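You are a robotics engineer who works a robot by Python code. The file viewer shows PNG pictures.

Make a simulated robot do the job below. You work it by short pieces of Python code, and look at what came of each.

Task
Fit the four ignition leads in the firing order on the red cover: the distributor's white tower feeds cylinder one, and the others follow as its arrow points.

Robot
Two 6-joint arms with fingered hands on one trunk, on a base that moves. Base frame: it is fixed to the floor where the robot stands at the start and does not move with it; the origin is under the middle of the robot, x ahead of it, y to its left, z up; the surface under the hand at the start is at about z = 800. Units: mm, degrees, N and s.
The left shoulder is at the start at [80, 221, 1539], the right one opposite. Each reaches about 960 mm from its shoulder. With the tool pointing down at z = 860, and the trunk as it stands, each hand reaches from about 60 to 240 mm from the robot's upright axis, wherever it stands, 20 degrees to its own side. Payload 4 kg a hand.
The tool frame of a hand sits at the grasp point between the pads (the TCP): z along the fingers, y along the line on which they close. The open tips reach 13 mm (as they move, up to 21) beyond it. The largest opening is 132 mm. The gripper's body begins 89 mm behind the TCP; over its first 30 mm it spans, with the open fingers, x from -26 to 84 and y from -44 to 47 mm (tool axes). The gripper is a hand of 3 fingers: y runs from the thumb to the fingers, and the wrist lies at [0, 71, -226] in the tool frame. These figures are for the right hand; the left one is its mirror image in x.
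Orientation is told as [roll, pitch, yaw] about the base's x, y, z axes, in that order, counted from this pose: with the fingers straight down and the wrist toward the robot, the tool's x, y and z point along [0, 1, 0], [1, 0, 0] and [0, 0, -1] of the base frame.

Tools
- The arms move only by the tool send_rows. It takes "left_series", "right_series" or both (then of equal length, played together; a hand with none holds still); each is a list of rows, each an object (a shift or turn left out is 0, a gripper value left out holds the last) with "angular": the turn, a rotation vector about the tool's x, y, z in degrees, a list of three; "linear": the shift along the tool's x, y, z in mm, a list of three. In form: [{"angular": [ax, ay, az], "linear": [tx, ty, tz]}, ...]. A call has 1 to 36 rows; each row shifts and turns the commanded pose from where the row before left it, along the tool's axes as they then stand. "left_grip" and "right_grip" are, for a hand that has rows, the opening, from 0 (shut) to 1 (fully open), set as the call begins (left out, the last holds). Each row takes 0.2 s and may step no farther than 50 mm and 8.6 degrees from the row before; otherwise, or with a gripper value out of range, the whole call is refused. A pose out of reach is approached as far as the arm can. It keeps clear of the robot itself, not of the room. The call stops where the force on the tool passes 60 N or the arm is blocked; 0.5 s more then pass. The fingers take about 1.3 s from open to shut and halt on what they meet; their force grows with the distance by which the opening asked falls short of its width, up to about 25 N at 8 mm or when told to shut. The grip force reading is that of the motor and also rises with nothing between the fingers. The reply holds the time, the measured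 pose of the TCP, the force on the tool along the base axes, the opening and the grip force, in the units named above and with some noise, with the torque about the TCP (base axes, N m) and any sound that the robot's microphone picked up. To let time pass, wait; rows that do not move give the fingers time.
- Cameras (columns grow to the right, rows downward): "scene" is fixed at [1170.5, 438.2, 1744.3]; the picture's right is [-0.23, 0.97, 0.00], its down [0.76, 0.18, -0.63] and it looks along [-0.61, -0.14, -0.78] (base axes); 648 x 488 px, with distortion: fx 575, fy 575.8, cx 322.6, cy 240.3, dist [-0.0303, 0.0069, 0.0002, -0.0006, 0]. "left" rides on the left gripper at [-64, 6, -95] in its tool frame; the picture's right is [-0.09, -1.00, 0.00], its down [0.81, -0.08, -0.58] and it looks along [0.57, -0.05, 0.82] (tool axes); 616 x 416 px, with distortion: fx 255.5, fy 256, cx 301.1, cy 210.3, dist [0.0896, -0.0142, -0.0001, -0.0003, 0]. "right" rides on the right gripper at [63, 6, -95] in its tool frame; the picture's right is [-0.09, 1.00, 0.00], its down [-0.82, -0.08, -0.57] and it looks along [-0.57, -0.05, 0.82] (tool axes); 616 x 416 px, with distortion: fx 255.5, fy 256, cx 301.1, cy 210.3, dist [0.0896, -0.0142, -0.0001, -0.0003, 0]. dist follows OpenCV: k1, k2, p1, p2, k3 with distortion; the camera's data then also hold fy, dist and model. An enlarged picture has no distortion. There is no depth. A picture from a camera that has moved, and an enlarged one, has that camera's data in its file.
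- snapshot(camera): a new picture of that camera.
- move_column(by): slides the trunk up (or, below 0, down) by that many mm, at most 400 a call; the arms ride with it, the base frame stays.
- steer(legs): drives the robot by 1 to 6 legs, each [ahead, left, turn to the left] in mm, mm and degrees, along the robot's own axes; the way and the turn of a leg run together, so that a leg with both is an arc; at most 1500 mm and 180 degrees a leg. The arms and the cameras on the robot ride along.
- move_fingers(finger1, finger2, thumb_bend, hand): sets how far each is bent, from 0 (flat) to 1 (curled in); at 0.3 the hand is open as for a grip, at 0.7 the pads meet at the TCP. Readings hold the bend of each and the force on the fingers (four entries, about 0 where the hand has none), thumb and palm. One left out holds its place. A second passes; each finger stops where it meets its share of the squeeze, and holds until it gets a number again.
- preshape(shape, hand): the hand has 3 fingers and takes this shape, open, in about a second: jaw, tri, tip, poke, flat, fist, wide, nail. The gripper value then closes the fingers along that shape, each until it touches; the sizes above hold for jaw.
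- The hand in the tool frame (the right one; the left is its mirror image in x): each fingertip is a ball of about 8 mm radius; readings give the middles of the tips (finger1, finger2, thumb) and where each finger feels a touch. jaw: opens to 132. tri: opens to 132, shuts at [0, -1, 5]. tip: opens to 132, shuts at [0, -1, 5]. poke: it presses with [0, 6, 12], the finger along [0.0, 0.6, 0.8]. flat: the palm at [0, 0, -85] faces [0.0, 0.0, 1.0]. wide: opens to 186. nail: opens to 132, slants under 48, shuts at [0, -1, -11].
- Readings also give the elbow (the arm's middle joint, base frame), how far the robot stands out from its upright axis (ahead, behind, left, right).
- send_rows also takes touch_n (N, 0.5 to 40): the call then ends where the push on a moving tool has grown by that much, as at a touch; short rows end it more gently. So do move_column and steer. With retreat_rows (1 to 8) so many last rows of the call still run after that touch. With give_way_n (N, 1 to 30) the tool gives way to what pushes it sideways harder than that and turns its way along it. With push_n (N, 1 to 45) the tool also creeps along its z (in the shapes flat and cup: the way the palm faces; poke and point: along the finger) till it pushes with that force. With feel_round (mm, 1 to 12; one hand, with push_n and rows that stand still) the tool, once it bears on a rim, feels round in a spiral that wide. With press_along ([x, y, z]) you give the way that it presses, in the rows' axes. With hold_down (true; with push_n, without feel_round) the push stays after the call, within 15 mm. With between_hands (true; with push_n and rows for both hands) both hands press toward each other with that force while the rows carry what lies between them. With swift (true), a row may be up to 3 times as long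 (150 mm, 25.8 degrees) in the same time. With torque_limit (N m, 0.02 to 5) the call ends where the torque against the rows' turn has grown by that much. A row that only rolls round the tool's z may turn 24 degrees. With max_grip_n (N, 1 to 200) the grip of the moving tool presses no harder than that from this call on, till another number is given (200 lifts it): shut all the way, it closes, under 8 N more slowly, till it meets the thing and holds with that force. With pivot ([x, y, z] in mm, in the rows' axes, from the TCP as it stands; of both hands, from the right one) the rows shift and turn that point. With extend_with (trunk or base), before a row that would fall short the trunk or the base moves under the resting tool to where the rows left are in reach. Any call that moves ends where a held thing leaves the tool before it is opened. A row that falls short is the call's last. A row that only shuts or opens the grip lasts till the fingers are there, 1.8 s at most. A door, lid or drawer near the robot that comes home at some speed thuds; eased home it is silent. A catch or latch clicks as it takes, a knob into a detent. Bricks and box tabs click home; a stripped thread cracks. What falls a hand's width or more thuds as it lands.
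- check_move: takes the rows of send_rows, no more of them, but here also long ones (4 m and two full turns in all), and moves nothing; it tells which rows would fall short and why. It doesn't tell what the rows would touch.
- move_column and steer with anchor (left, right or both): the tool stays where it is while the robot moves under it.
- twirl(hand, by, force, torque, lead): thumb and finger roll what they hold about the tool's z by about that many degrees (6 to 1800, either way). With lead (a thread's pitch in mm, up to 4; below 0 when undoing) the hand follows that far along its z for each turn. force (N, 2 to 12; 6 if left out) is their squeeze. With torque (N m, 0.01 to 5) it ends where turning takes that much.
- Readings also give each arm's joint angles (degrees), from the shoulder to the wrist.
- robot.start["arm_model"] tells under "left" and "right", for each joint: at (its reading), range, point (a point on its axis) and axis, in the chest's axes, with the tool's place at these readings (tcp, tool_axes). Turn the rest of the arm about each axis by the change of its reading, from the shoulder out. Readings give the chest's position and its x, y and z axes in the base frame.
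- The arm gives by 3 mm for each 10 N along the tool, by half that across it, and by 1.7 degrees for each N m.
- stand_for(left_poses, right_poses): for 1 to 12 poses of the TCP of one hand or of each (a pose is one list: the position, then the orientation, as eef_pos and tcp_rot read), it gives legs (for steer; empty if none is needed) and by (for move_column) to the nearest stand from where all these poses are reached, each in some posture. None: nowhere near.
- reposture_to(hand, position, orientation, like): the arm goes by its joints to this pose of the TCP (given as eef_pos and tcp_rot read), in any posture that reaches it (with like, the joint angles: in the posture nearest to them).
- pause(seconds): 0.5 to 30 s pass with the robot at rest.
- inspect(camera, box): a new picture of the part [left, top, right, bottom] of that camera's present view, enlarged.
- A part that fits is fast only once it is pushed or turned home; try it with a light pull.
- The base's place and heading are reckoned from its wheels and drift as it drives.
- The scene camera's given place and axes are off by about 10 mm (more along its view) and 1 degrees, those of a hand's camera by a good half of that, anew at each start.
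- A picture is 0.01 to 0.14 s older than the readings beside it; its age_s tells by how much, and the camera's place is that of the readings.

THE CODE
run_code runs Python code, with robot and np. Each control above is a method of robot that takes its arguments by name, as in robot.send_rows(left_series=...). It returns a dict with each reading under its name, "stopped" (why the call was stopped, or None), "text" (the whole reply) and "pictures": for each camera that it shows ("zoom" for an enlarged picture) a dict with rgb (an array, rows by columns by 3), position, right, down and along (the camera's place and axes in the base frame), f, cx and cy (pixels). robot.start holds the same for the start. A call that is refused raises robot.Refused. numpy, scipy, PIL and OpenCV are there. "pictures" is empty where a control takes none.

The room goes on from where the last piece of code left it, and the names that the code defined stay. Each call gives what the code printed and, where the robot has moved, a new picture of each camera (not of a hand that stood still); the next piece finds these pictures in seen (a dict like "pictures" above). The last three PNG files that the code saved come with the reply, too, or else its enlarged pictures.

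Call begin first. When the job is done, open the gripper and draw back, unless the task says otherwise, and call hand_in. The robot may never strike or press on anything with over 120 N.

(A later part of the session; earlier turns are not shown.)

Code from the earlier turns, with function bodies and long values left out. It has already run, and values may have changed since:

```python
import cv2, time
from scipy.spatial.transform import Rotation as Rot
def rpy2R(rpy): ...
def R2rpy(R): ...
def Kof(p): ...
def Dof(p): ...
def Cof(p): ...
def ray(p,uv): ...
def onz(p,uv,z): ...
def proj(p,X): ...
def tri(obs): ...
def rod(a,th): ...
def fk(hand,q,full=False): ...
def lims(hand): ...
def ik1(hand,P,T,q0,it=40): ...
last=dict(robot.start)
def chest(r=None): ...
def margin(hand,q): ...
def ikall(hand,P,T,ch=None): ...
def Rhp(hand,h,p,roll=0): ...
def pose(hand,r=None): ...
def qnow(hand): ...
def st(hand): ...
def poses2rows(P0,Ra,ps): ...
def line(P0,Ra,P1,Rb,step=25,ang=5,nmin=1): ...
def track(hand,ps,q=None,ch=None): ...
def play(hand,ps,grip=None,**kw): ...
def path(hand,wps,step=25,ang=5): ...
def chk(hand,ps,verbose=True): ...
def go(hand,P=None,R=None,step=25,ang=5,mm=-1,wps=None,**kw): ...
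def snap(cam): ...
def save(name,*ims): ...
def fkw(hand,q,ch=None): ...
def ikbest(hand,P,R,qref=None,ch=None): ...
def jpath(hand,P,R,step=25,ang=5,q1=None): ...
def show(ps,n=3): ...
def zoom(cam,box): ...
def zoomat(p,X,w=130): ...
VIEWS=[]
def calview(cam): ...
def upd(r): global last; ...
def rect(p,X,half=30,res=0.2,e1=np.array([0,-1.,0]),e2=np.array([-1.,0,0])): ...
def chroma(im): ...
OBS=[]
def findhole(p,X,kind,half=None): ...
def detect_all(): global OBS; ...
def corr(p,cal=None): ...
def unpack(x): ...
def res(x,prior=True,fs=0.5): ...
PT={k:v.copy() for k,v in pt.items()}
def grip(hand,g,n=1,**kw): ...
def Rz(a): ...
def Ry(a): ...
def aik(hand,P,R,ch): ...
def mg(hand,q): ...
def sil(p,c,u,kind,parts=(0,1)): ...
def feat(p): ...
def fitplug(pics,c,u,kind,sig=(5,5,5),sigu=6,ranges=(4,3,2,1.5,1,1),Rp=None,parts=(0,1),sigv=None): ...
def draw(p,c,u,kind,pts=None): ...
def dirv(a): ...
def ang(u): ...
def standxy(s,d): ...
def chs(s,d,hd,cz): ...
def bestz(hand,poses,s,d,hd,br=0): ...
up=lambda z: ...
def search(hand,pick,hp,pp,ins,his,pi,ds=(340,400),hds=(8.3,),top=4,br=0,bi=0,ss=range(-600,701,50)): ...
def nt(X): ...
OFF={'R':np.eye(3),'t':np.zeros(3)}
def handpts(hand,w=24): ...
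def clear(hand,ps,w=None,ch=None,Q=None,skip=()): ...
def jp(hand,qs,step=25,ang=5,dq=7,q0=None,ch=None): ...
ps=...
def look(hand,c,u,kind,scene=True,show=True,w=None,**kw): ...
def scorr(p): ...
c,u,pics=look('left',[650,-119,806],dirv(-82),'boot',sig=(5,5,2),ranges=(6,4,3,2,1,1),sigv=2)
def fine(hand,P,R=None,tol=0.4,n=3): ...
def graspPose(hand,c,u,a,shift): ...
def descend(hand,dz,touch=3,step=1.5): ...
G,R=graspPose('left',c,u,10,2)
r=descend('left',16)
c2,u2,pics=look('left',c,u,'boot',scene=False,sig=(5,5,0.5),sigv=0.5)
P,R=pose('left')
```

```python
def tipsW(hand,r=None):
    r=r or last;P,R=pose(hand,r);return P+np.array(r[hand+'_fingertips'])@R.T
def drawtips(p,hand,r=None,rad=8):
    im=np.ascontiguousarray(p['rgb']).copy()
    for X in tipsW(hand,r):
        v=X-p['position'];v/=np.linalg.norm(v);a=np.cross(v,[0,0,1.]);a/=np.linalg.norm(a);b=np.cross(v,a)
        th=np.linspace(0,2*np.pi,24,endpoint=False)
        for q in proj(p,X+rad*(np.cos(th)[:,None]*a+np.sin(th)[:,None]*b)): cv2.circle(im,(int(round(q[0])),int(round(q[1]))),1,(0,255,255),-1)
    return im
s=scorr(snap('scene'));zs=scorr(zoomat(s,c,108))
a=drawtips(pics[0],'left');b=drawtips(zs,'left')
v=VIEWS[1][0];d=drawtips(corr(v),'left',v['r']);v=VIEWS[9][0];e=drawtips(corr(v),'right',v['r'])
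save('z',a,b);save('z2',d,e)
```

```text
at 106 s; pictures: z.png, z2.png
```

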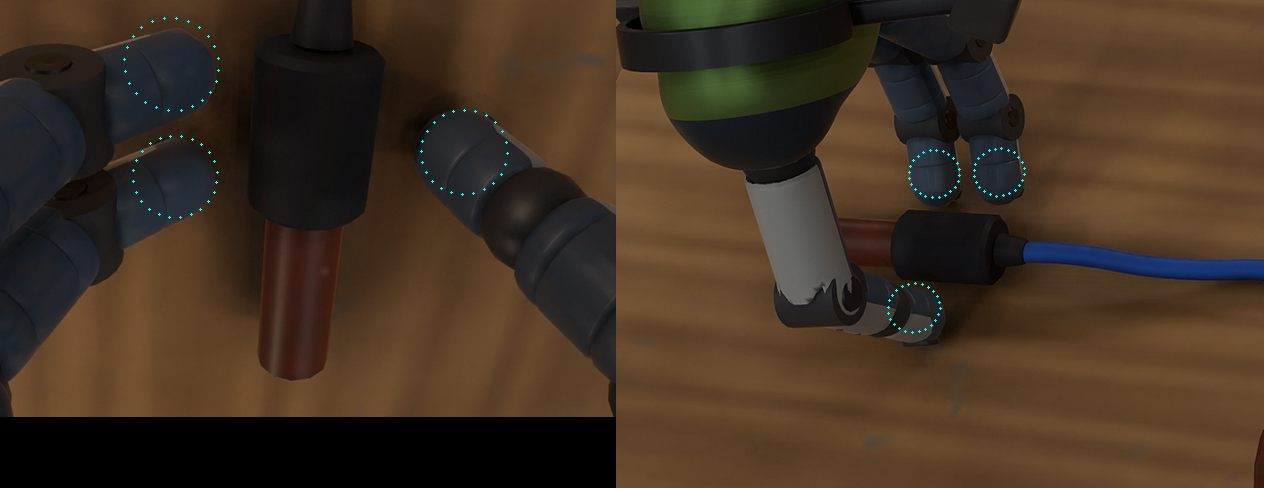

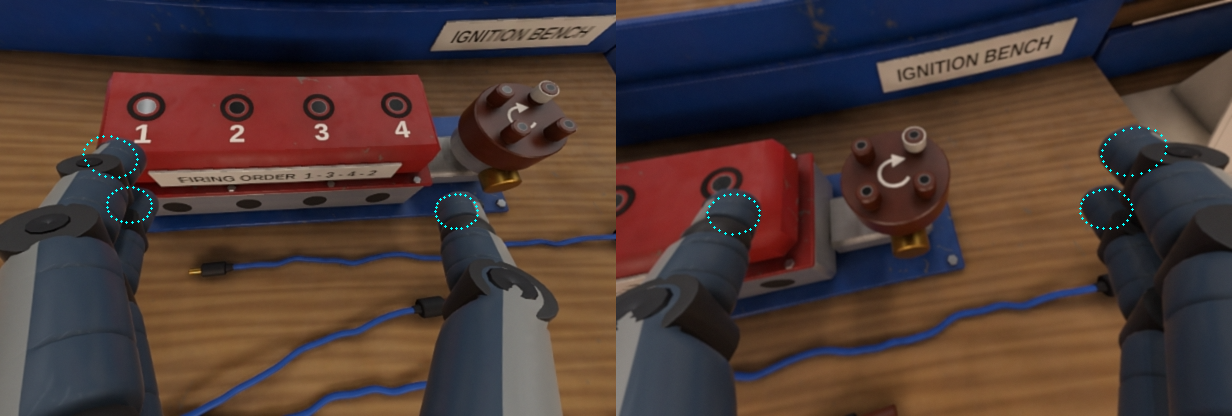

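```python
print(r['text'])
def graspPose(hand,c,u,a,shift):
    R=Rhp(hand,ang(u)[0]+180,90+a);uh=dirv(ang(u)[0])
    return np.array(c)-uh*shift-R@np.array([0,0,4.5]),R
G,R=graspPose('left',c,u,6,1.5);print(G)
go('left',pose('left')[0]+up(15));ps=path('left',[(G+up(20),R)]);chk('left',ps);play('left',ps);fine('left',G+up(9),R);st('left')
def step(hand,d,n=2,**kw):
    P,R=pose(hand);return upd(robot.send_rows(**{hand+'_series':[{'linear':(R.T@np.array(d,float)).tolist()}]+[{}]*n},**kw))
for i in range(12):
    r=step('left',[0,0,-1],3);print(last['left_eef_pos'],last['left_force'],last['left_finger forces'],tipsW('left')[:,2])
    if last['left_force'][2]>4:break
print(r['text'])
```

```text
time: 106.1
left_eef_pos: [650.4, -119.4, 817.7]
left_tcp_rot: [-9.6, 0.1, -171.0]
left_force: [0.0, 0.4, 1.7]
left_wrist_torque: [-0.01, 0.04, -0.03]
left_grip_width: 37.5
left_finger_force: 0.0
left_shape: jaw
left_bend: [0.58, 0.58, 0.59]
left_finger forces: [0.0, 0.9, 0.0, 0.0, 0.1, 0.1]
left_fingertips: [[-11.9, 26.7, 4.8], [11.8, 26.9, 4.4], [0.8, -27.7, 4.3]]
left_touch: [-, [15.9, 26.9, 14.9], -]
left_joint angles: [-37.6, 45.6, 0.0, 43.6, 143.4, 68.9, 50.4]
left_elbow: [315.5, 40.0, 1086.6]
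right_eef_pos: [525.6, -388.3, 1130.2]
right_tcp_rot: [99.7, 6.5, -115.5]
right_force: [0.2, 0.5, 0.2]
right_wrist_torque: [-0.01, 0.01, -0.04]
right_grip_width: 131.5
right_finger_force: 0.0
right_shape: jaw
right_bend: [0.3, 0.3, 0.3]
right_finger forces: [0.1, 0.0, 0.1, 0.0, 0.0, 0.1]
right_fingertips: [[12.8, 73.3, 4.7], [-12.3, 73.7, 4.8], [0.1, -75.4, 4.9]]
right_joint angles: [31.1, -15.7, 0.0, 135.6, 76.4, -45.6, 29.2]
right_elbow: [25.4, -184.8, 946.5]
left joints allow a turn about the tool's z of: [30.0, -20.0]
trunk travel left (down, up): [-571.0, 269.0]
robot x, y, heading: [-1.3, -2.5, 0.1]
stands out: [720.0, 290.0, 320.0, 468.0]
chest position: [2.9, -1.5, 1318.9]
chest axes: [[1.0, 0.0, -0.0022], [0.0, 1.0, 0.0012], [0.0022, -0.0012, 1.0]]
stopped in row 7 (left hand): the force on the tool changed by as much as was asked; the commanded pose now lies on the row's line, as far along as the tool got
[ 649.7 -118.   811.9]
margin min 8 end 8 maxdq 5 qend [-33.  36.  63. 156.  66.  48.]
left P [ 649.2 -117.6  820.6] rpy [   6.    -0.1 -170.7] F [0.5, -0.3, -0.1] w 37.3 ff 0.0 q [-33.4  35.4  63.  155.6  65.8  48.5] t 110.2
[649.0, -118.2, 821.0] [0.1, 0.5, -0.5] [0.0, 0.1, 0.0, 0.0, 0.1, 0.1] [815.  817.9 816.8]
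[649.6, -118.1, 819.2] [0.0, -0.8, 0.5] [0.0, 0.0, 0.0, 0.0, 0.1, 0.0] [813.2 816.1 815. ]
[649.6, -119.1, 818.9] [0.2, 0.4, 0.5] [0.0, 0.0, 0.0, 0.1, 0.1, 0.0] [812.9 815.8 814.7]
[648.7, -117.4, 817.3] [-0.6, -0.1, 0.7] [0.0, 0.0, 0.0, 0.0, 0.0, 0.1] [811.3 814.2 813.1]
[649.5, -117.5, 817.3] [-0.5, 1.0, 0.7] [0.0, 0.0, 0.0, 0.1, 0.0, 0.0] [811.3 814.2 813.1]
[649.2, -118.6, 816.5] [-0.2, -0.1, 1.1] [1.8, 0.1, 0.0, 0.0, 0.0, 0.0] [810.5 813.4 812.3]
[648.5, -118.3, 814.0] [0.5, 0.7, 2.6] [3.5, 0.1, 0.1, 0.0, 0.1, 0.0] [808.1 810.9 809.7]
[648.7, -118.3, 814.3] [1.2, 0.0, 4.5] [5.3, 0.0, 0.0, 0.0, 0.1, 0.0] [808.4 811.2 810. ]
time: 117.6
left_eef_pos: [648.7, -118.3, 814.3]
left_tcp_rot: [5.9, -0.2, -170.7]
left_force: [1.2, 0.0, 4.5]
left_mean force: [0.02, 0.33, 4.32]
left_wrist_torque: [0.05, 0.17, -0.03]
left_grip_width: 37.6
left_finger_force: 0.1
left_shape: jaw
left_bend: [0.59, 0.58, 0.59]
left_finger forces: [5.3, 0.0, 0.0, 0.0, 0.1, 0.0]
left_fingertips: [[-11.9, 26.7, 4.8], [11.8, 26.9, 4.4], [0.8, -27.7, 4.3]]
left_touch: [[-15.7, 25.9, 14.4], -, -]
left_joint angles: [-33.4, 35.6, 0.0, 61.7, 155.4, 64.9, 48.9]
left_elbow: [285.6, 83.0, 1038.7]
right_eef_pos: [525.1, -388.0, 1130.5]
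right_tcp_rot: [99.7, 6.5, -115.5]
right_force: [0.2, -0.1, 0.4]
right_mean force: [-0.35, 0.07, -0.07]
right_wrist_torque: [-0.01, -0.03, -0.01]
right_grip_width: 131.5
right_finger_force: 0.1
right_shape: jaw
right_bend: [0.3, 0.3, 0.3]
right_finger forces: [0.0, 0.1, 0.0, 0.1, 0.1, 0.0]
right_fingertips: [[12.8, 73.3, 4.7], [-12.3, 73.7, 4.8], [0.1, -75.4, 4.9]]
right_joint angles: [31.1, -15.7, 0.0, 135.6, 76.4, -45.6, 29.2]
right_elbow: [25.1, -187.1, 945.0]
left joints allow a turn about the tool's z of: [10.0, -60.0]
trunk travel left (down, up): [-571.0, 269.0]
robot x, y, heading: [-1.3, -2.5, 0.1]
stands out: [717.0, 290.0, 319.0, 468.0]
chest position: [2.3, -1.0, 1319.0]
chest axes: [[1.0, 0.0, -0.0016], [0.0, 1.0, 0.0009], [0.0016, -0.0009, 1.0]]
at 118 s; pictures: scene, left
```

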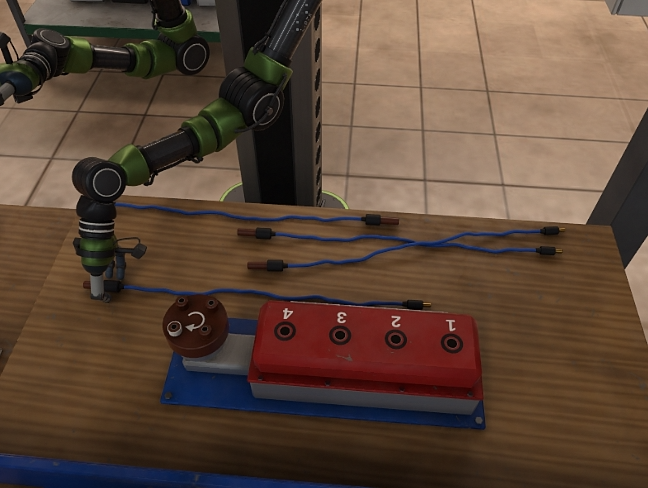

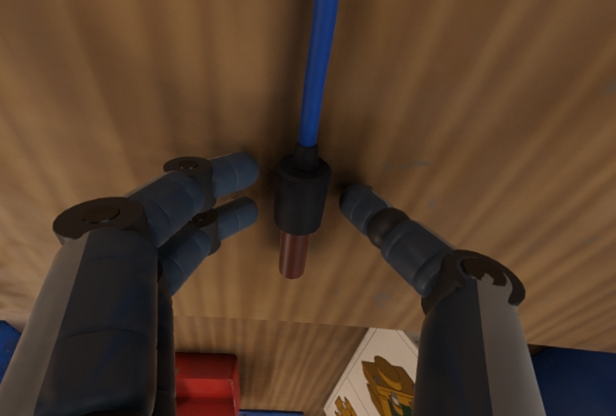

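```python
prev=pics[0]
c2,u2,pics=look('left',c+up(3),u,'boot',scene=False,sig=(8,8,8),sigv=3,ranges=(5,4,3,2,1,1));print(c2,ang(u2));P,R=pose('left');print(R.T@(c2-P))
c3,u3=fitplug([prev],c+up(3),u,'boot',sig=(8,8,8),sigv=3);print(c3,ang(u3))
c3,u3=fitplug([prev,pics[0]],c+up(3),u,'boot',sig=(8,8,8),sigv=3);print(c3,ang(u3))
s=scorr(snap('scene'));zs=scorr(zoomat(s,c,108))
save('z',drawtips(pics[0],'left'),drawtips(zs,'left'))
```

```text
[ 650.  -121.4  809.2] (np.float64(-80.83109692159613), np.float64(1.384571162140599))
[ 2.7 -0.8  5.4]
[ 649.3 -119.1  809.2] (np.float64(-80.89326307035043), np.float64(1.2412003885310043))
[ 649.3 -118.8  810.4] (np.float64(-80.92353399525884), np.float64(1.7874022313479443))
at 118 s; pictures: look.png, z.png
```

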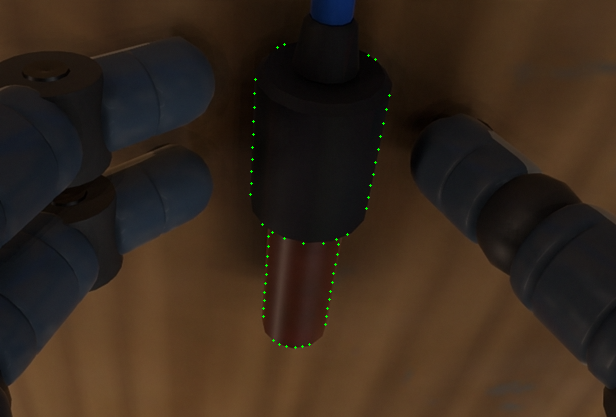

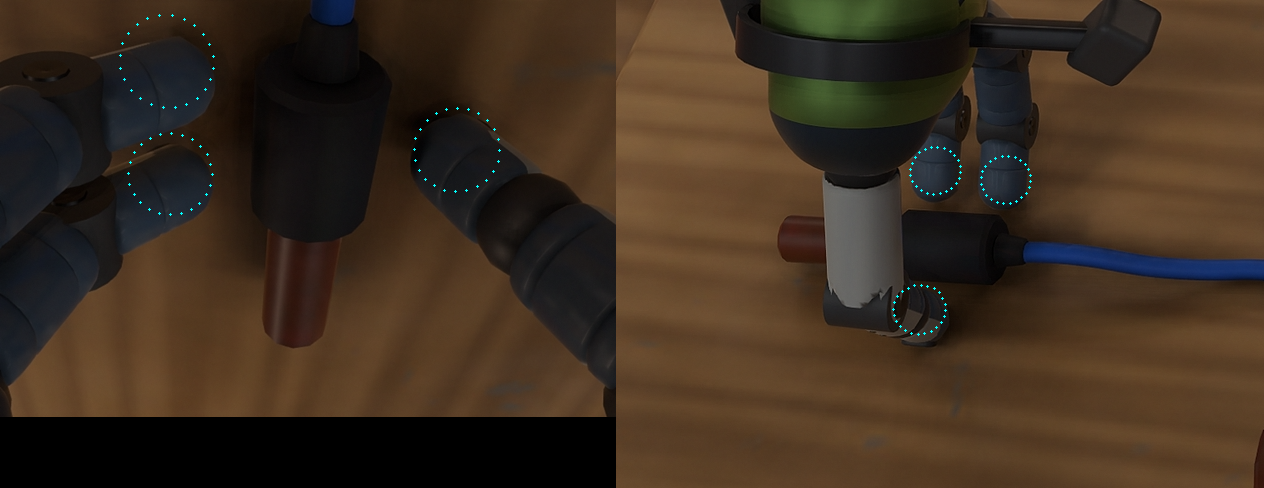

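```python
step('left',[0,0,1.7],1);st('left')
grip('left',0.0,1);grip('left',0.0,2);st('left');print(last['left_fingertips'],last['left_finger forces'],last.get('left_touch'))
P,R=pose('left');play('left',line(P,R,P+up(40),R,5));st('left');print(last['left_fingertips'],last['left_finger forces'],last.get('left_touch'))
def inhand(hand,kind,ct,ut,scene=False,**kw):
    P,R=pose(hand);c,u,pics=look(hand,P+R@ct,R@ut,kind,scene=scene,**kw)
    ct,ut=R.T@(c-P),R.T@u;print('inhand',ct,'tilt z,y',np.degrees(np.arcsin(ut[[2,1]])).round(1));return ct,ut,pics
ct,ut,pics=inhand('left','boot',np.array([2,0,5.]),np.array([1,0,0.1]),sig=(4,4,4),sigu=8,ranges=(5,4,3,2,1,1))
```

```text
left P [ 649.  -117.7  816.6] rpy [   5.9   -0.2 -170.7] F [0.1, -0.3, 2.1] w 36.9 ff 0.0 q [-33.4  35.5  62.  155.5  65.1  48.8] t 118.2
left P [ 649.  -117.2  815.6] rpy [   5.9   -0.1 -170.7] F [-1.1, -0.3, 1.4] w 19.6 ff 24.5 q [-33.4  35.3  62.3 155.4  65.1  48.9] t 120.2
[[-12.6, 18.4, 4.9], [12.2, 16.9, 4.8], [-0.3, -16.1, 2.2]] [13.6, 11.6, 0.0, 0.0, 22.8, 0.0] [[-12.5, 13.1, 5.7], [10.8, 13.0, 5.9], [0.0, -11.3, 1.6]]
left P [ 650.8 -118.5  854.4] rpy [   6.    -0.1 -170.7] F [0.3, 1.0, -0.2] w 19.6 ff 24.8 q [-33.4  36.   67.5 156.4  70.4  46.2] t 122.4
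[[-12.6, 18.4, 4.9], [12.2, 16.9, 4.8], [-0.3, -16.1, 2.2]] [11.2, 12.2, 0.0, 0.1, 22.9, 0.1] [[-10.9, 12.8, 3.8], [11.0, 12.0, 6.7], [0.5, -10.9, 2.1]]
inhand [2.3 0.6 4.4] tilt z,y [ 6.2 -1. ]
at 122 s; pictures: scene, left, look.png
```

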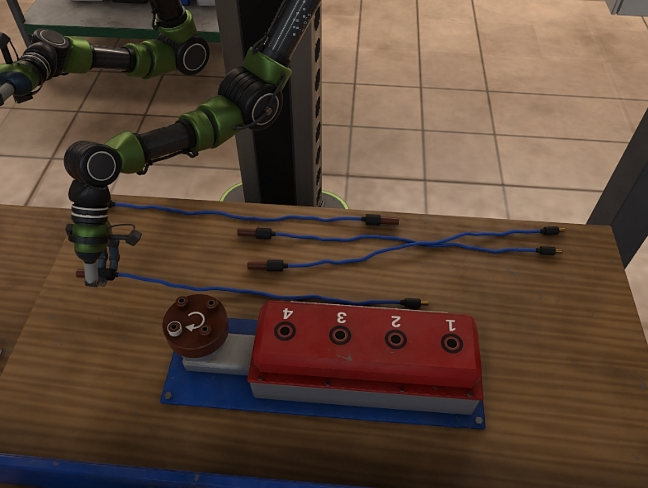

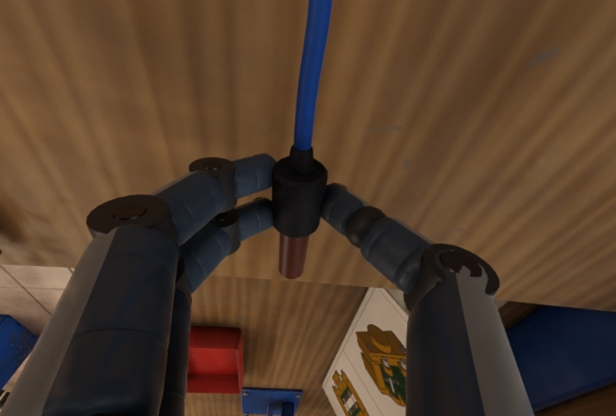

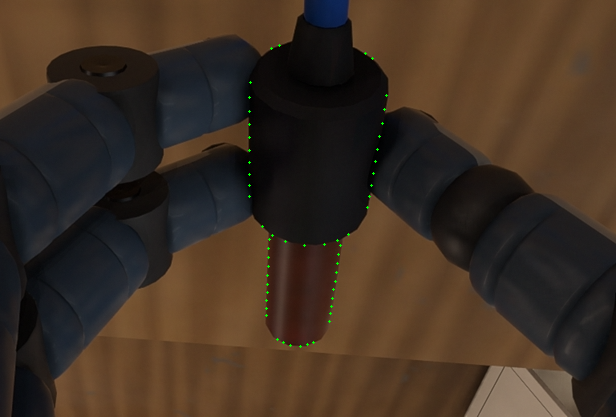

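```python
ps=path('left',[([635,-90,930],Rhp('left',98,80)),([610,-10,1000],Rhp('left',90,55))]);chk('left',ps);print(clear('left',ps))
play('left',ps);st('left')
ch=chest()
q1=aik('left',[620,130,1030],Rhp('left',65,20),ch)[1];q2=aik('left',[620,260,1050],Rhp('left',8,6),ch)[0];print(q1,q2,aik('left',PT['c4']+up(22),Rhp('left',8,6),ch)[0])
ps=jp('left',[q1,q2]);show(ps,2);print(clear('left',ps),len(ps))
```

```text
margin min 10 end 20 maxdq 4 qend [-38.  39.  80. 132.  95.   9.]
{'table': (65, 0, 0), 'cover': (229, 9, 8), 'dist': (103, 9, 8), 'wall': (274, 0, 10), 'stand': (144, 3, 14)}
left P [ 609.3   -8.5 1000.9] rpy [-35.1  -0.2 180. ] F [-0.5, 0.7, -1.0] w 19.7 ff 25.1 q [-38.1  38.8  80.9 131.7  96.2   8.8] t 124.9
[-32.8  17.  102.4 121.6  69.7 -26.5] [ 14.5  -5.5 124.1  61.5 -55.8  43.1] [ 12.1   8.7  91.8  73.6 -46.7  22.8]
[[ 616.   11.  998.    1.    6.   -8.]
 [ 623.   47.  998.    2.    7.   -7.]
 [ 626.   81. 1005.    3.    8.   -6.]
 [ 625.  111. 1018.    3.    8.   -4.]
 [ 621.  130. 1031.    4.    9.   -3.]
 [ 640.  160. 1055.    5.    8.   -3.]
 [ 655.  188. 1083.    5.    8.   -2.]
 [ 665.  213. 1115.    6.    8.   -0.]
 [ 670.  230. 1145.    7.    7.    1.]
 [ 670.  239. 1167.    7.    6.    2.]
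 [ 667.  241. 1174.    8.    5.    3.]
 [ 661.  240. 1162.    9.    4.    3.]
 [ 653.  241. 1134.    9.    2.    2.]
 [ 639.  247. 1095.   10.    2.    1.]
 [ 621.  259. 1053.   10.    1.   -1.]
 [ 620.  259. 1051.   10.    1.   -1.]]
{'table': (165, 12, 16), 'cover': (109, 29, 4), 'dist': (71, 3, 8), 'wall': (283, 12, 8), 'stand': (190, 0, 14)} 30
at 125 s; pictures: scene, left
```

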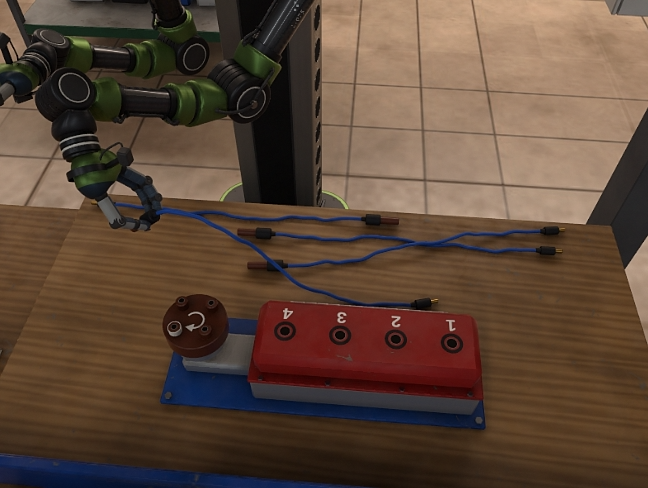

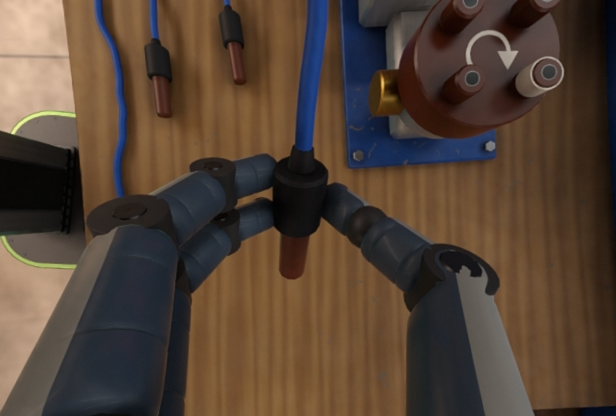

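```python
upd(robot.move_column(by=80,anchor='left'));st('left')
ch=chest()
q1=aik('left',[610,110,1020],Rhp('left',68,20),ch)[1];q2=aik('left',[620,260,1040],Rhp('left',8,6),ch)[0];print(q1,q2,aik('left',PT['c4']+up(22),Rhp('left',8,6),ch)[0])
qs=np.array([-12,-8,104,95,0,-5.])
ps=jp('left',[q1,qs,q2]);show(ps,2);print(clear('left',ps),len(ps))
```

```text
left P [ 609.4   -8.8 1000.5] rpy [ -35.2   -0.2 -180. ] F [-0.5, -0.5, -0.5] w 20.2 ff 25.3 q [-38.1  34.9  74.1 132.   89.1  16.8] t 126.9
[-35.6  15.4  89.4 113.4  67.9 -10. ] [ 14.5  -9.  112.4  72.3 -49.8  25.5] [ 12.1   9.2  78.3  86.3 -44.4   4.7]
[[ 614.   10.  998.    1.    6.   -8.]
 [ 617.   43.  997.    1.    7.   -7.]
 [ 617.   73. 1003.    2.    8.   -6.]
 [ 614.   98. 1013.    3.    9.   -4.]
 [ 611.  111. 1020.    4.    9.   -3.]
 [ 635.  144. 1027.    5.    8.   -2.]
 [ 648.  169. 1035.    6.    8.   -1.]
 [ 651.  186. 1042.    7.    7.   -0.]
 [ 644.  194. 1044.    8.    6.    0.]
 [ 632.  194. 1042.    9.    5.    1.]
 [ 639.  210. 1060.    9.    4.    1.]
 [ 638.  226. 1064.   10.    3.    1.]
 [ 628.  247. 1052.   10.    2.   -0.]
 [ 620.  259. 1041.   10.    1.   -1.]]
{'table': (163, 18, 15), 'cover': (93, 13, 4), 'dist': (76, 3, 8), 'wall': (275, 13, 8), 'stand': (188, 0, 14)} 26
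at 127 s; pictures: scene, right
```

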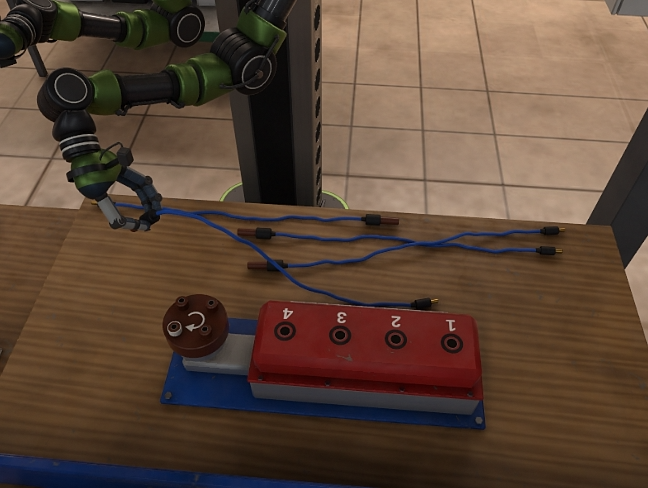

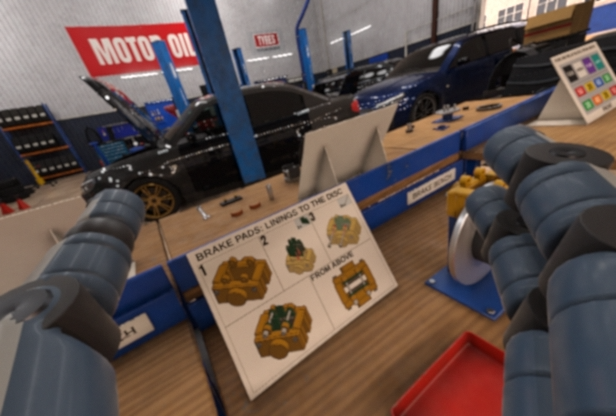

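```python
play('left',ps);st('left')
ct,ut,pics=inhand('left','boot',ct,ut,scene=True,sig=(4,4,4),sigu=8,ranges=(5,4,3,2,1,1))
```

```text
left P [ 621.1  260.4 1042.1] rpy [-84.3   0.1  97.8] F [0.4, 0.4, 0.1] w 19.9 ff 25.2 q [ 14.4  -9.5 113.2  72.3 -49.7  25.5] t 133.3
inhand [-1.  -1.1  2.8] tilt z,y [ 7.7 -0.6]
at 133 s; pictures: scene, left, look.png
```

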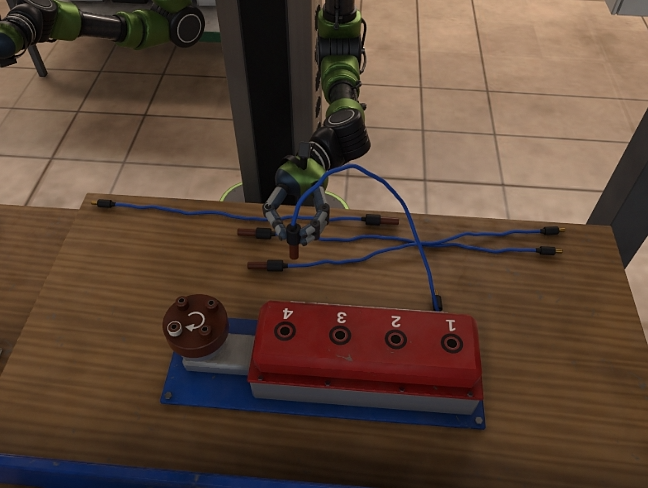

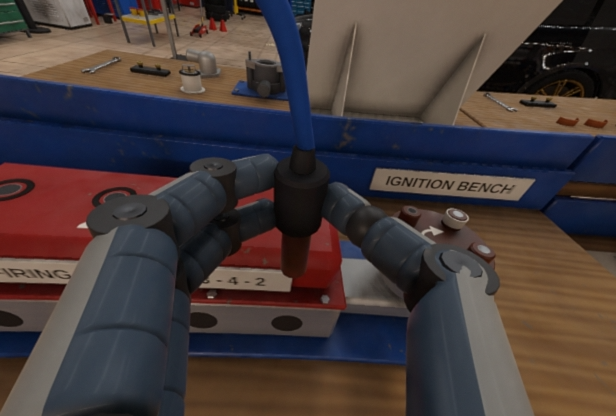

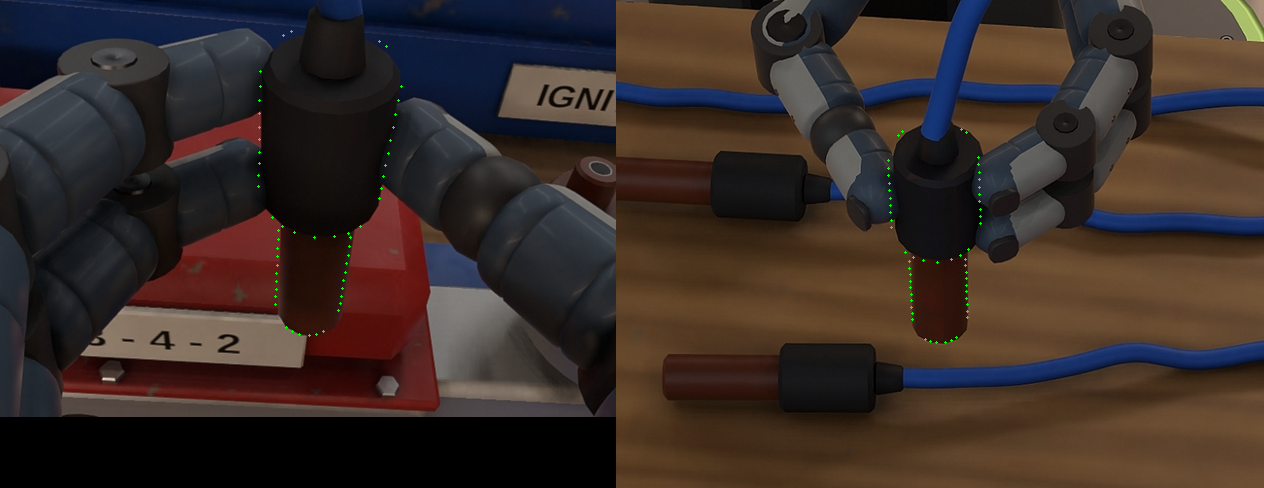

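```python
DN=np.array([0,0,-1.])
def alignR(hand,h,ut):
    R=Rhp(hand,h,0);v=R@ut;ax=np.cross(v,DN);s=np.linalg.norm(ax)
    return rod(ax,np.arcsin(s))@R if s>1e-6 else R
TIP={'boot':56,'pin':31}
def sock(k): return OFF['R'].T@(PT[k]-OFF['t'])
def over(hand,k,kind,ct,ut,h,dz,dxy=(0,0)):
    R=alignR(hand,h,ut);return sock(k)+np.array([dxy[0],dxy[1],dz])-R@(ct+ut*TIP[kind]),R
def shiftcam(p,X,uv):
    o,d=ray(p,uv);e=(X-o)-d*((X-o)@d);q=dict(p);q['position']=p['position']+e;return q,e
SOCKUV={o['k']:(o['p'],o['uv']) for o in OBS if o['v']==7}
def align(hand,k,kind,ct,ut,usescene=True,half=None,**kw):
    P,R=pose(hand);c,u=P+R@ct,R@ut;X=sock(k);mid=(c-u*10+X+DN*10)/2
    p=corr(snap(hand));d=(mid-p['position'])@p['along']
    z=corr(zoomat(p,mid,np.clip(255*(165 if kind=='boot' else 115)/d,104,420)))
    Xh,sc,vis=findhole(z,X,k[0],half or (28 if k[0]=='c' else 14));z2,e=shiftcam(z,X,proj(z,Xh)[0]);print('hole seen at',Xh-X,'score %.2f'%sc,'cam shift',e)
    pics=[z2]
    if usescene:
        s=scorr(snap('scene'));zs=scorr(zoomat(s,mid,108));ps_,uv=SOCKUV[k];_,es=shiftcam(scorr(ps_),X,uv);zs['position']=zs['position']+es;pics.append(zs)
    c1,u1=fitplug(pics[:1],c+e,u,kind,sig=(4,4,4),sigu=4);print(' hand only: tip',c1+u1*TIP[kind]-X,'lean',np.degrees(u1[:2]))
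    c2,u2=fitplug(pics,c1,u1,kind,sig=(4,4,4),sigu=4,**kw);off=c2+u2*TIP[kind]-X;print(' both: tip',off,'lean',np.degrees(u2[:2]))
    save('align',*[draw(q,c2,u2,kind,[X,c2+u2*TIP[kind]]) for q in pics],cv2.resize(vis,(200,200)))
    return off,u2
ut=np.array([1,-0.012,0.12]);ut/=np.linalg.norm(ut);ct=np.array([1,0,3.8])
P,R=over('left','c4','boot',ct,ut,8,25);print(P)
ps=path('left',[(P+up(20),R),(P,R)]);chk('left',ps);play('left',ps);upd(robot.pause(seconds=0.5));st('left')
off,u2=align('left','c4','boot',ct,ut)
```

```text
[ 734.1  271.1 1017.4]
margin min 38 end 57 maxdq 4 qend [ 12.   8.  90.  74. -46.  22.]
left P [ 733.   269.8 1015.2] rpy [-83.   -0.7  97.7] F [0.1, -0.1, -1.3] w 20.1 ff 24.3 q [ 11.9   7.2  91.7  73.4 -46.5  21.9] t 135.8
hole seen at [2.3 0.1 0. ] score 0.75 cam shift [-1.7 -0.  -1. ]
 hand only: tip [ 0.1 -1.7 23.1] lean [ 0.1 -0.5]
 both: tip [-0.8 -1.8 25.1] lean [ 2.3 -0.3]
at 136 s; pictures: scene, left, align.png
```

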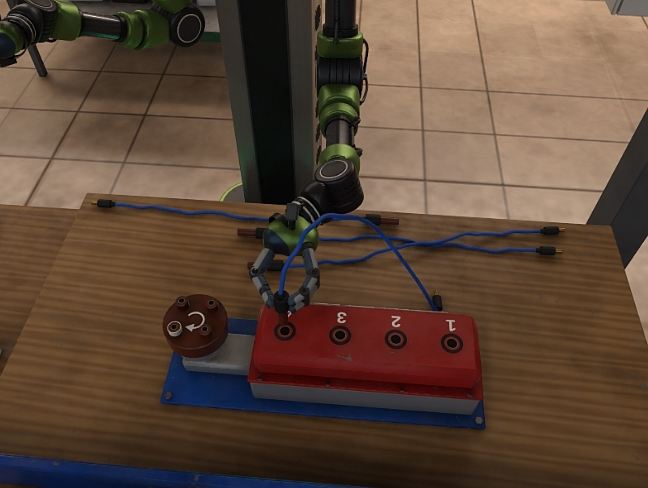

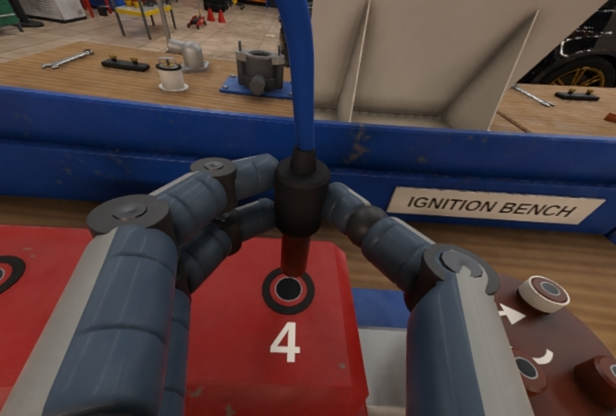

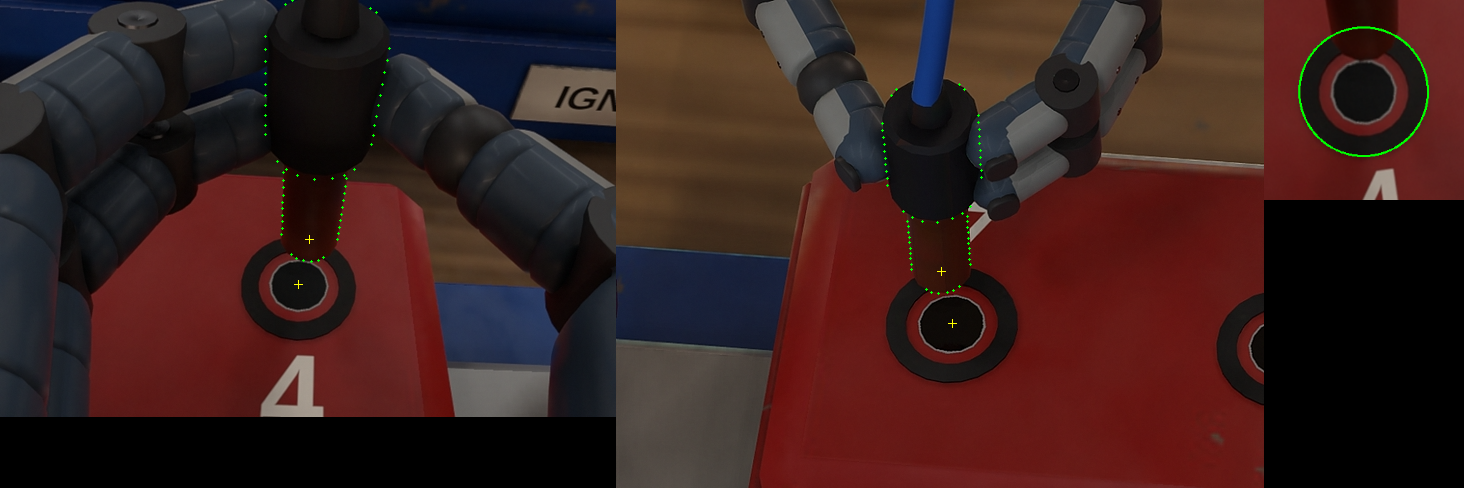

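```python
def nudge(hand,d,lean=(0,0),piv=None):
    # shift by d (base) and remove lean (deg, of the tip direction) about point piv (tool frame)
    P,R=pose(hand);v=np.array([np.radians(lean[0]),np.radians(lean[1]),-1]);v/=np.linalg.norm(v);ax=np.cross(v,DN);s=np.linalg.norm(ax)
    R2=(rod(ax,np.arcsin(s)) if s>1e-6 else np.eye(3))@R;piv=np.zeros(3) if piv is None else piv
    return play(hand,line(P,R,P+R@piv-R2@piv+np.array(d,float),R2,6,2))
nudge('left',[0.7,1.8,-17],(1,-0.4),ct+ut*56);st('left')
z0=pose('left')[0][2]-8
r=descend('left',30,touch=6,step=2);st('left');print('depth',z0-pose('left')[0][2])
p=corr(snap('left'));s=scorr(snap('scene'));save('z',zoomat(p,sock('c4')+up(25),260),zoomat(s,sock('c4')+up(25),108))
```

```text
left P [735.1 272.  997.8] rpy [-82.4  -1.   97.8] F [0.2, -0.7, -0.7] w 20.1 ff 24.9 q [ 12.    7.7  88.6  74.6 -46.1  19.3] t 137.4
STOPPED: stopped in row 9 (left hand): the force on the tool changed by as much as was asked; the commanded pose now lies on the row's line, as far along as the tool got
  >> stopped in row 9 (left hand): the force on the tool changed by as much as was asked; the commanded pose now lies on the row's line, as far along as the tool got
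left P [735.3 271.3 987.2] rpy [-82.3  -1.3  97.8] F [0.1, 1.5, -1.5] w 20.1 ff 24.9 q [ 11.9   7.8  86.9  76.  -45.6  17.2] t 139.9
depth 2.599999999999909
at 140 s; pictures: scene, left, z.png
```

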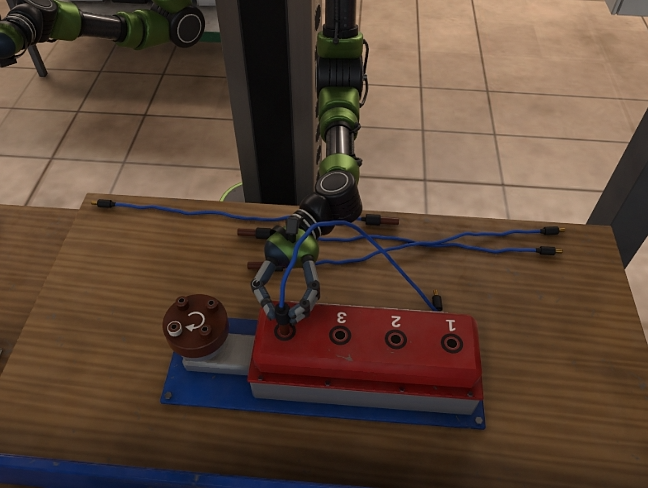

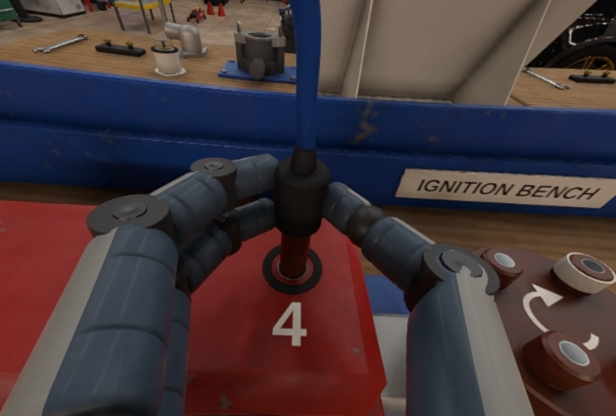

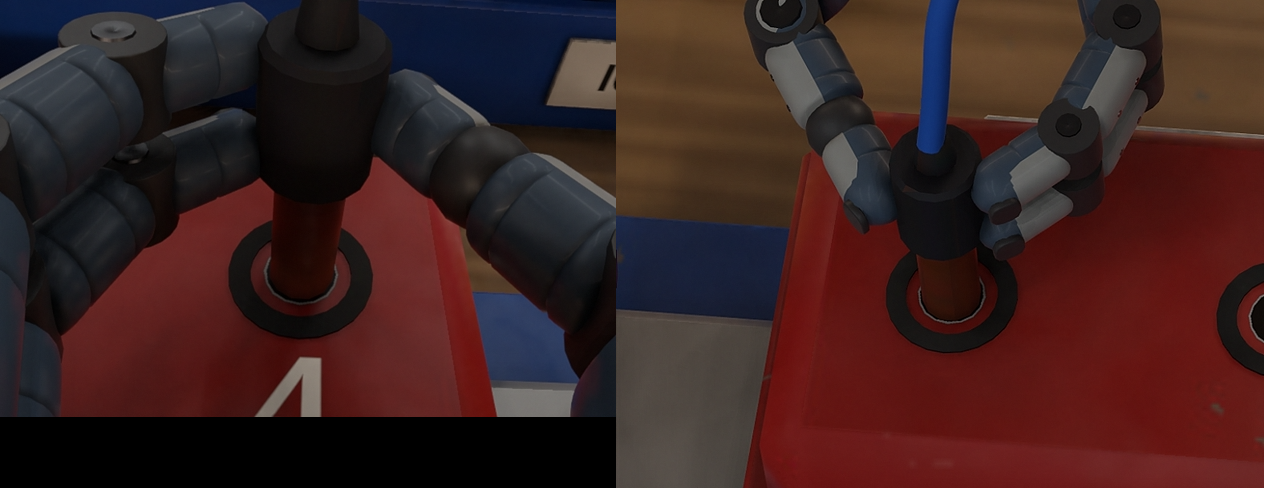

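```python
def pushlog(hand,n,dz=2,fmax=20,z0=None,rows=2):
    for i in range(n):
        r=step(hand,[0,0,-dz],rows);F=np.array(r.get(hand+'_mean force',r[hand+'_force']))
        print('%.1f'%((z0 or 0)-last[hand+'_eef_pos'][2]),np.array(last[hand+'_eef_pos'][:2]),F,np.array(last[hand+'_wrist_torque'])*10,np.array(last[hand+'_finger forces'])[[0,1,4]])
        if np.linalg.norm(F)>fmax or r['stopped']:break
    return r
r=pushlog('left',14,2,15,z0)
p=corr(snap('left'));s=scorr(snap('scene'));save('z',zoomat(p,sock('c4')+up(25),300),zoomat(s,sock('c4')+up(25),108))
```

```text
3.1 [735.9 271.6] [-0.4  0.3  0.1] [0.3 0.3 0.2] [11.8 12.1 22.9]
5.4 [735.5 270.2] [-0.5  0.3 -0.2] [0.  0.6 0. ] [11.7 12.2 23. ]
7.7 [734.9 271.5] [-0.8  0.3 -0.2] [0.5 0.  0.2] [11.9 11.9 22.8]
9.1 [734.9 271.1] [-1.1  0.7  0.1] [0.2 0.1 0. ] [11.7 12.2 22.8]
12.0 [736.  271.5] [-0.6  0.7  0.2] [ 0.4  0.1 -0.4] [11.6 12.2 22.9]
13.4 [736. 271.] [-1.2  0.5  0.4] [-0.1 -0.1 -0.1] [11.6 11.4 22.3]
15.5 [735.4 271.5] [-0.6  0.2  1.8] [0. 0. 0.] [11.4 11.3 21.9]
15.4 [733.9 270.5] [-0.8  0.6  4.4] [ 0.3 -0.4 -0.1] [11.6 11.3 21.7]
18.5 [735.2 271.3] [-1.2  0.3  4.2] [ 0.4  0.1 -0.3] [11.4 11.2 22.3]
20.5 [735.5 272.5] [-1.1 -0.1  3.9] [-0.1  0.5  0.1] [11.3 11.4 22.2]
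20.6 [735.  271.4] [-1.9  0.8  5.7] [-0.1  0.1  0.1] [11.6 11.7 21.9]
22.5 [735.3 271.7] [-1.1  0.5  8.9] [ 0.  -0.3  0.3] [11.5 11.6 22. ]
23.0 [735.5 271.8] [-1.8  0.5 10.7] [-0.4  0.1  0. ] [11.7 11.9 22. ]
24.6 [735. 271.] [-1.5  1.  12.5] [-0.4 -0.3  0.1] [11.7 11.9 21.9]
at 150 s; pictures: scene, left, z.png
```

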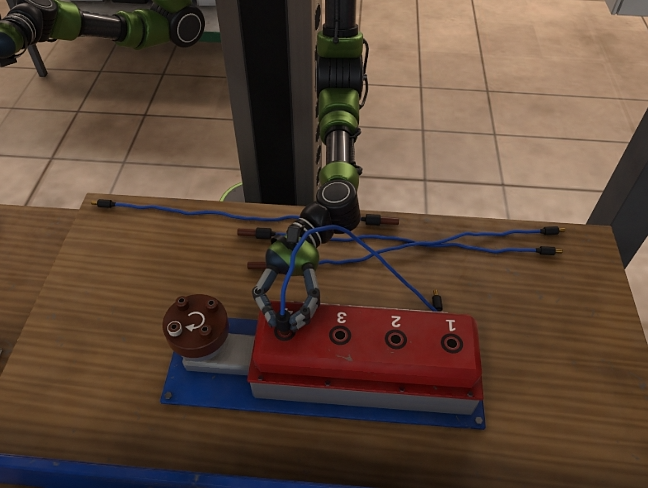

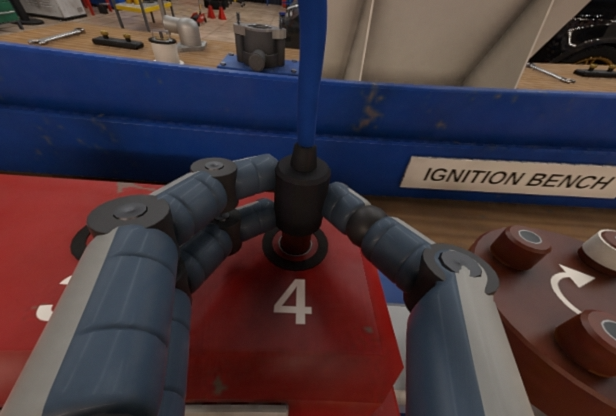

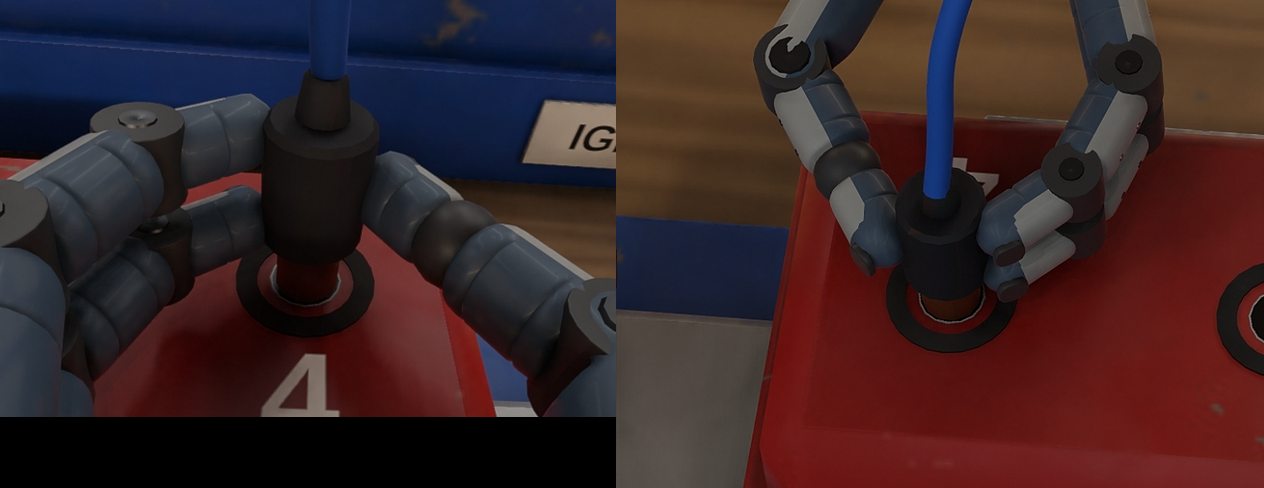

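```python
r=pushlog('left',10,1.5,24,z0)
p=corr(snap('left'));s=scorr(snap('scene'));save('z',zoomat(p,sock('c4')+up(25),300),zoomat(s,sock('c4')+up(25),108));print(last['left_fingertips'],last['left_touch'])
```

```text
25.1 [734.8 270.8] [-1.9  0.7 14.1] [0.4 0.  0. ] [11.4 11.7 22.2]
24.7 [734.8 270.8] [-2.2  1.  16.4] [ 0.1 -0.2  0.1] [11.7 12.1 22.5]
28.5 [735.5 271.7] [-1.8  0.7 14.1] [ 0.2  0.  -0.1] [11.7 12.  22.6]
29.5 [734.6 271.3] [-2.5  0.6 12.6] [ 0.  -0.4 -0.3] [11.8 12.2 22.5]
31.4 [735.7 271.8] [-3.   0.7 13.2] [-0.2  0.   0.2] [11.9 12.1 22.6]
32.4 [735.8 270.8] [-2.1  1.  13.1] [-0.1  0.  -0.4] [11.9 12.1 22.6]
34.9 [734.2 272.2] [-2.5  0.3 12.7] [ 0.1 -0.2  0.2] [11.9 11.9 22.7]
35.8 [734.9 271.4] [-1.7  0.3 12.5] [ 0.2 -0.4  0.3] [11.9 12.5 22.6]
36.1 [735.9 271.9] [-3.   0.  14.6] [ 0.2 -0.1  0.2] [11.9 13.5 22.6]
36.5 [735.9 272.1] [-2.6 -0.2 15. ] [ 0.2 -0.5  0.2] [11.7 14.6 23. ]
[[-11.8, 16.9, 4.0], [11.2, 16.3, 4.2], [-0.1, -16.2, 3.3]] [[-12.1, 11.1, 5.0], [11.9, 11.4, 4.4], [0.1, -11.6, 3.3]]
at 158 s; pictures: scene, left, z.png
```

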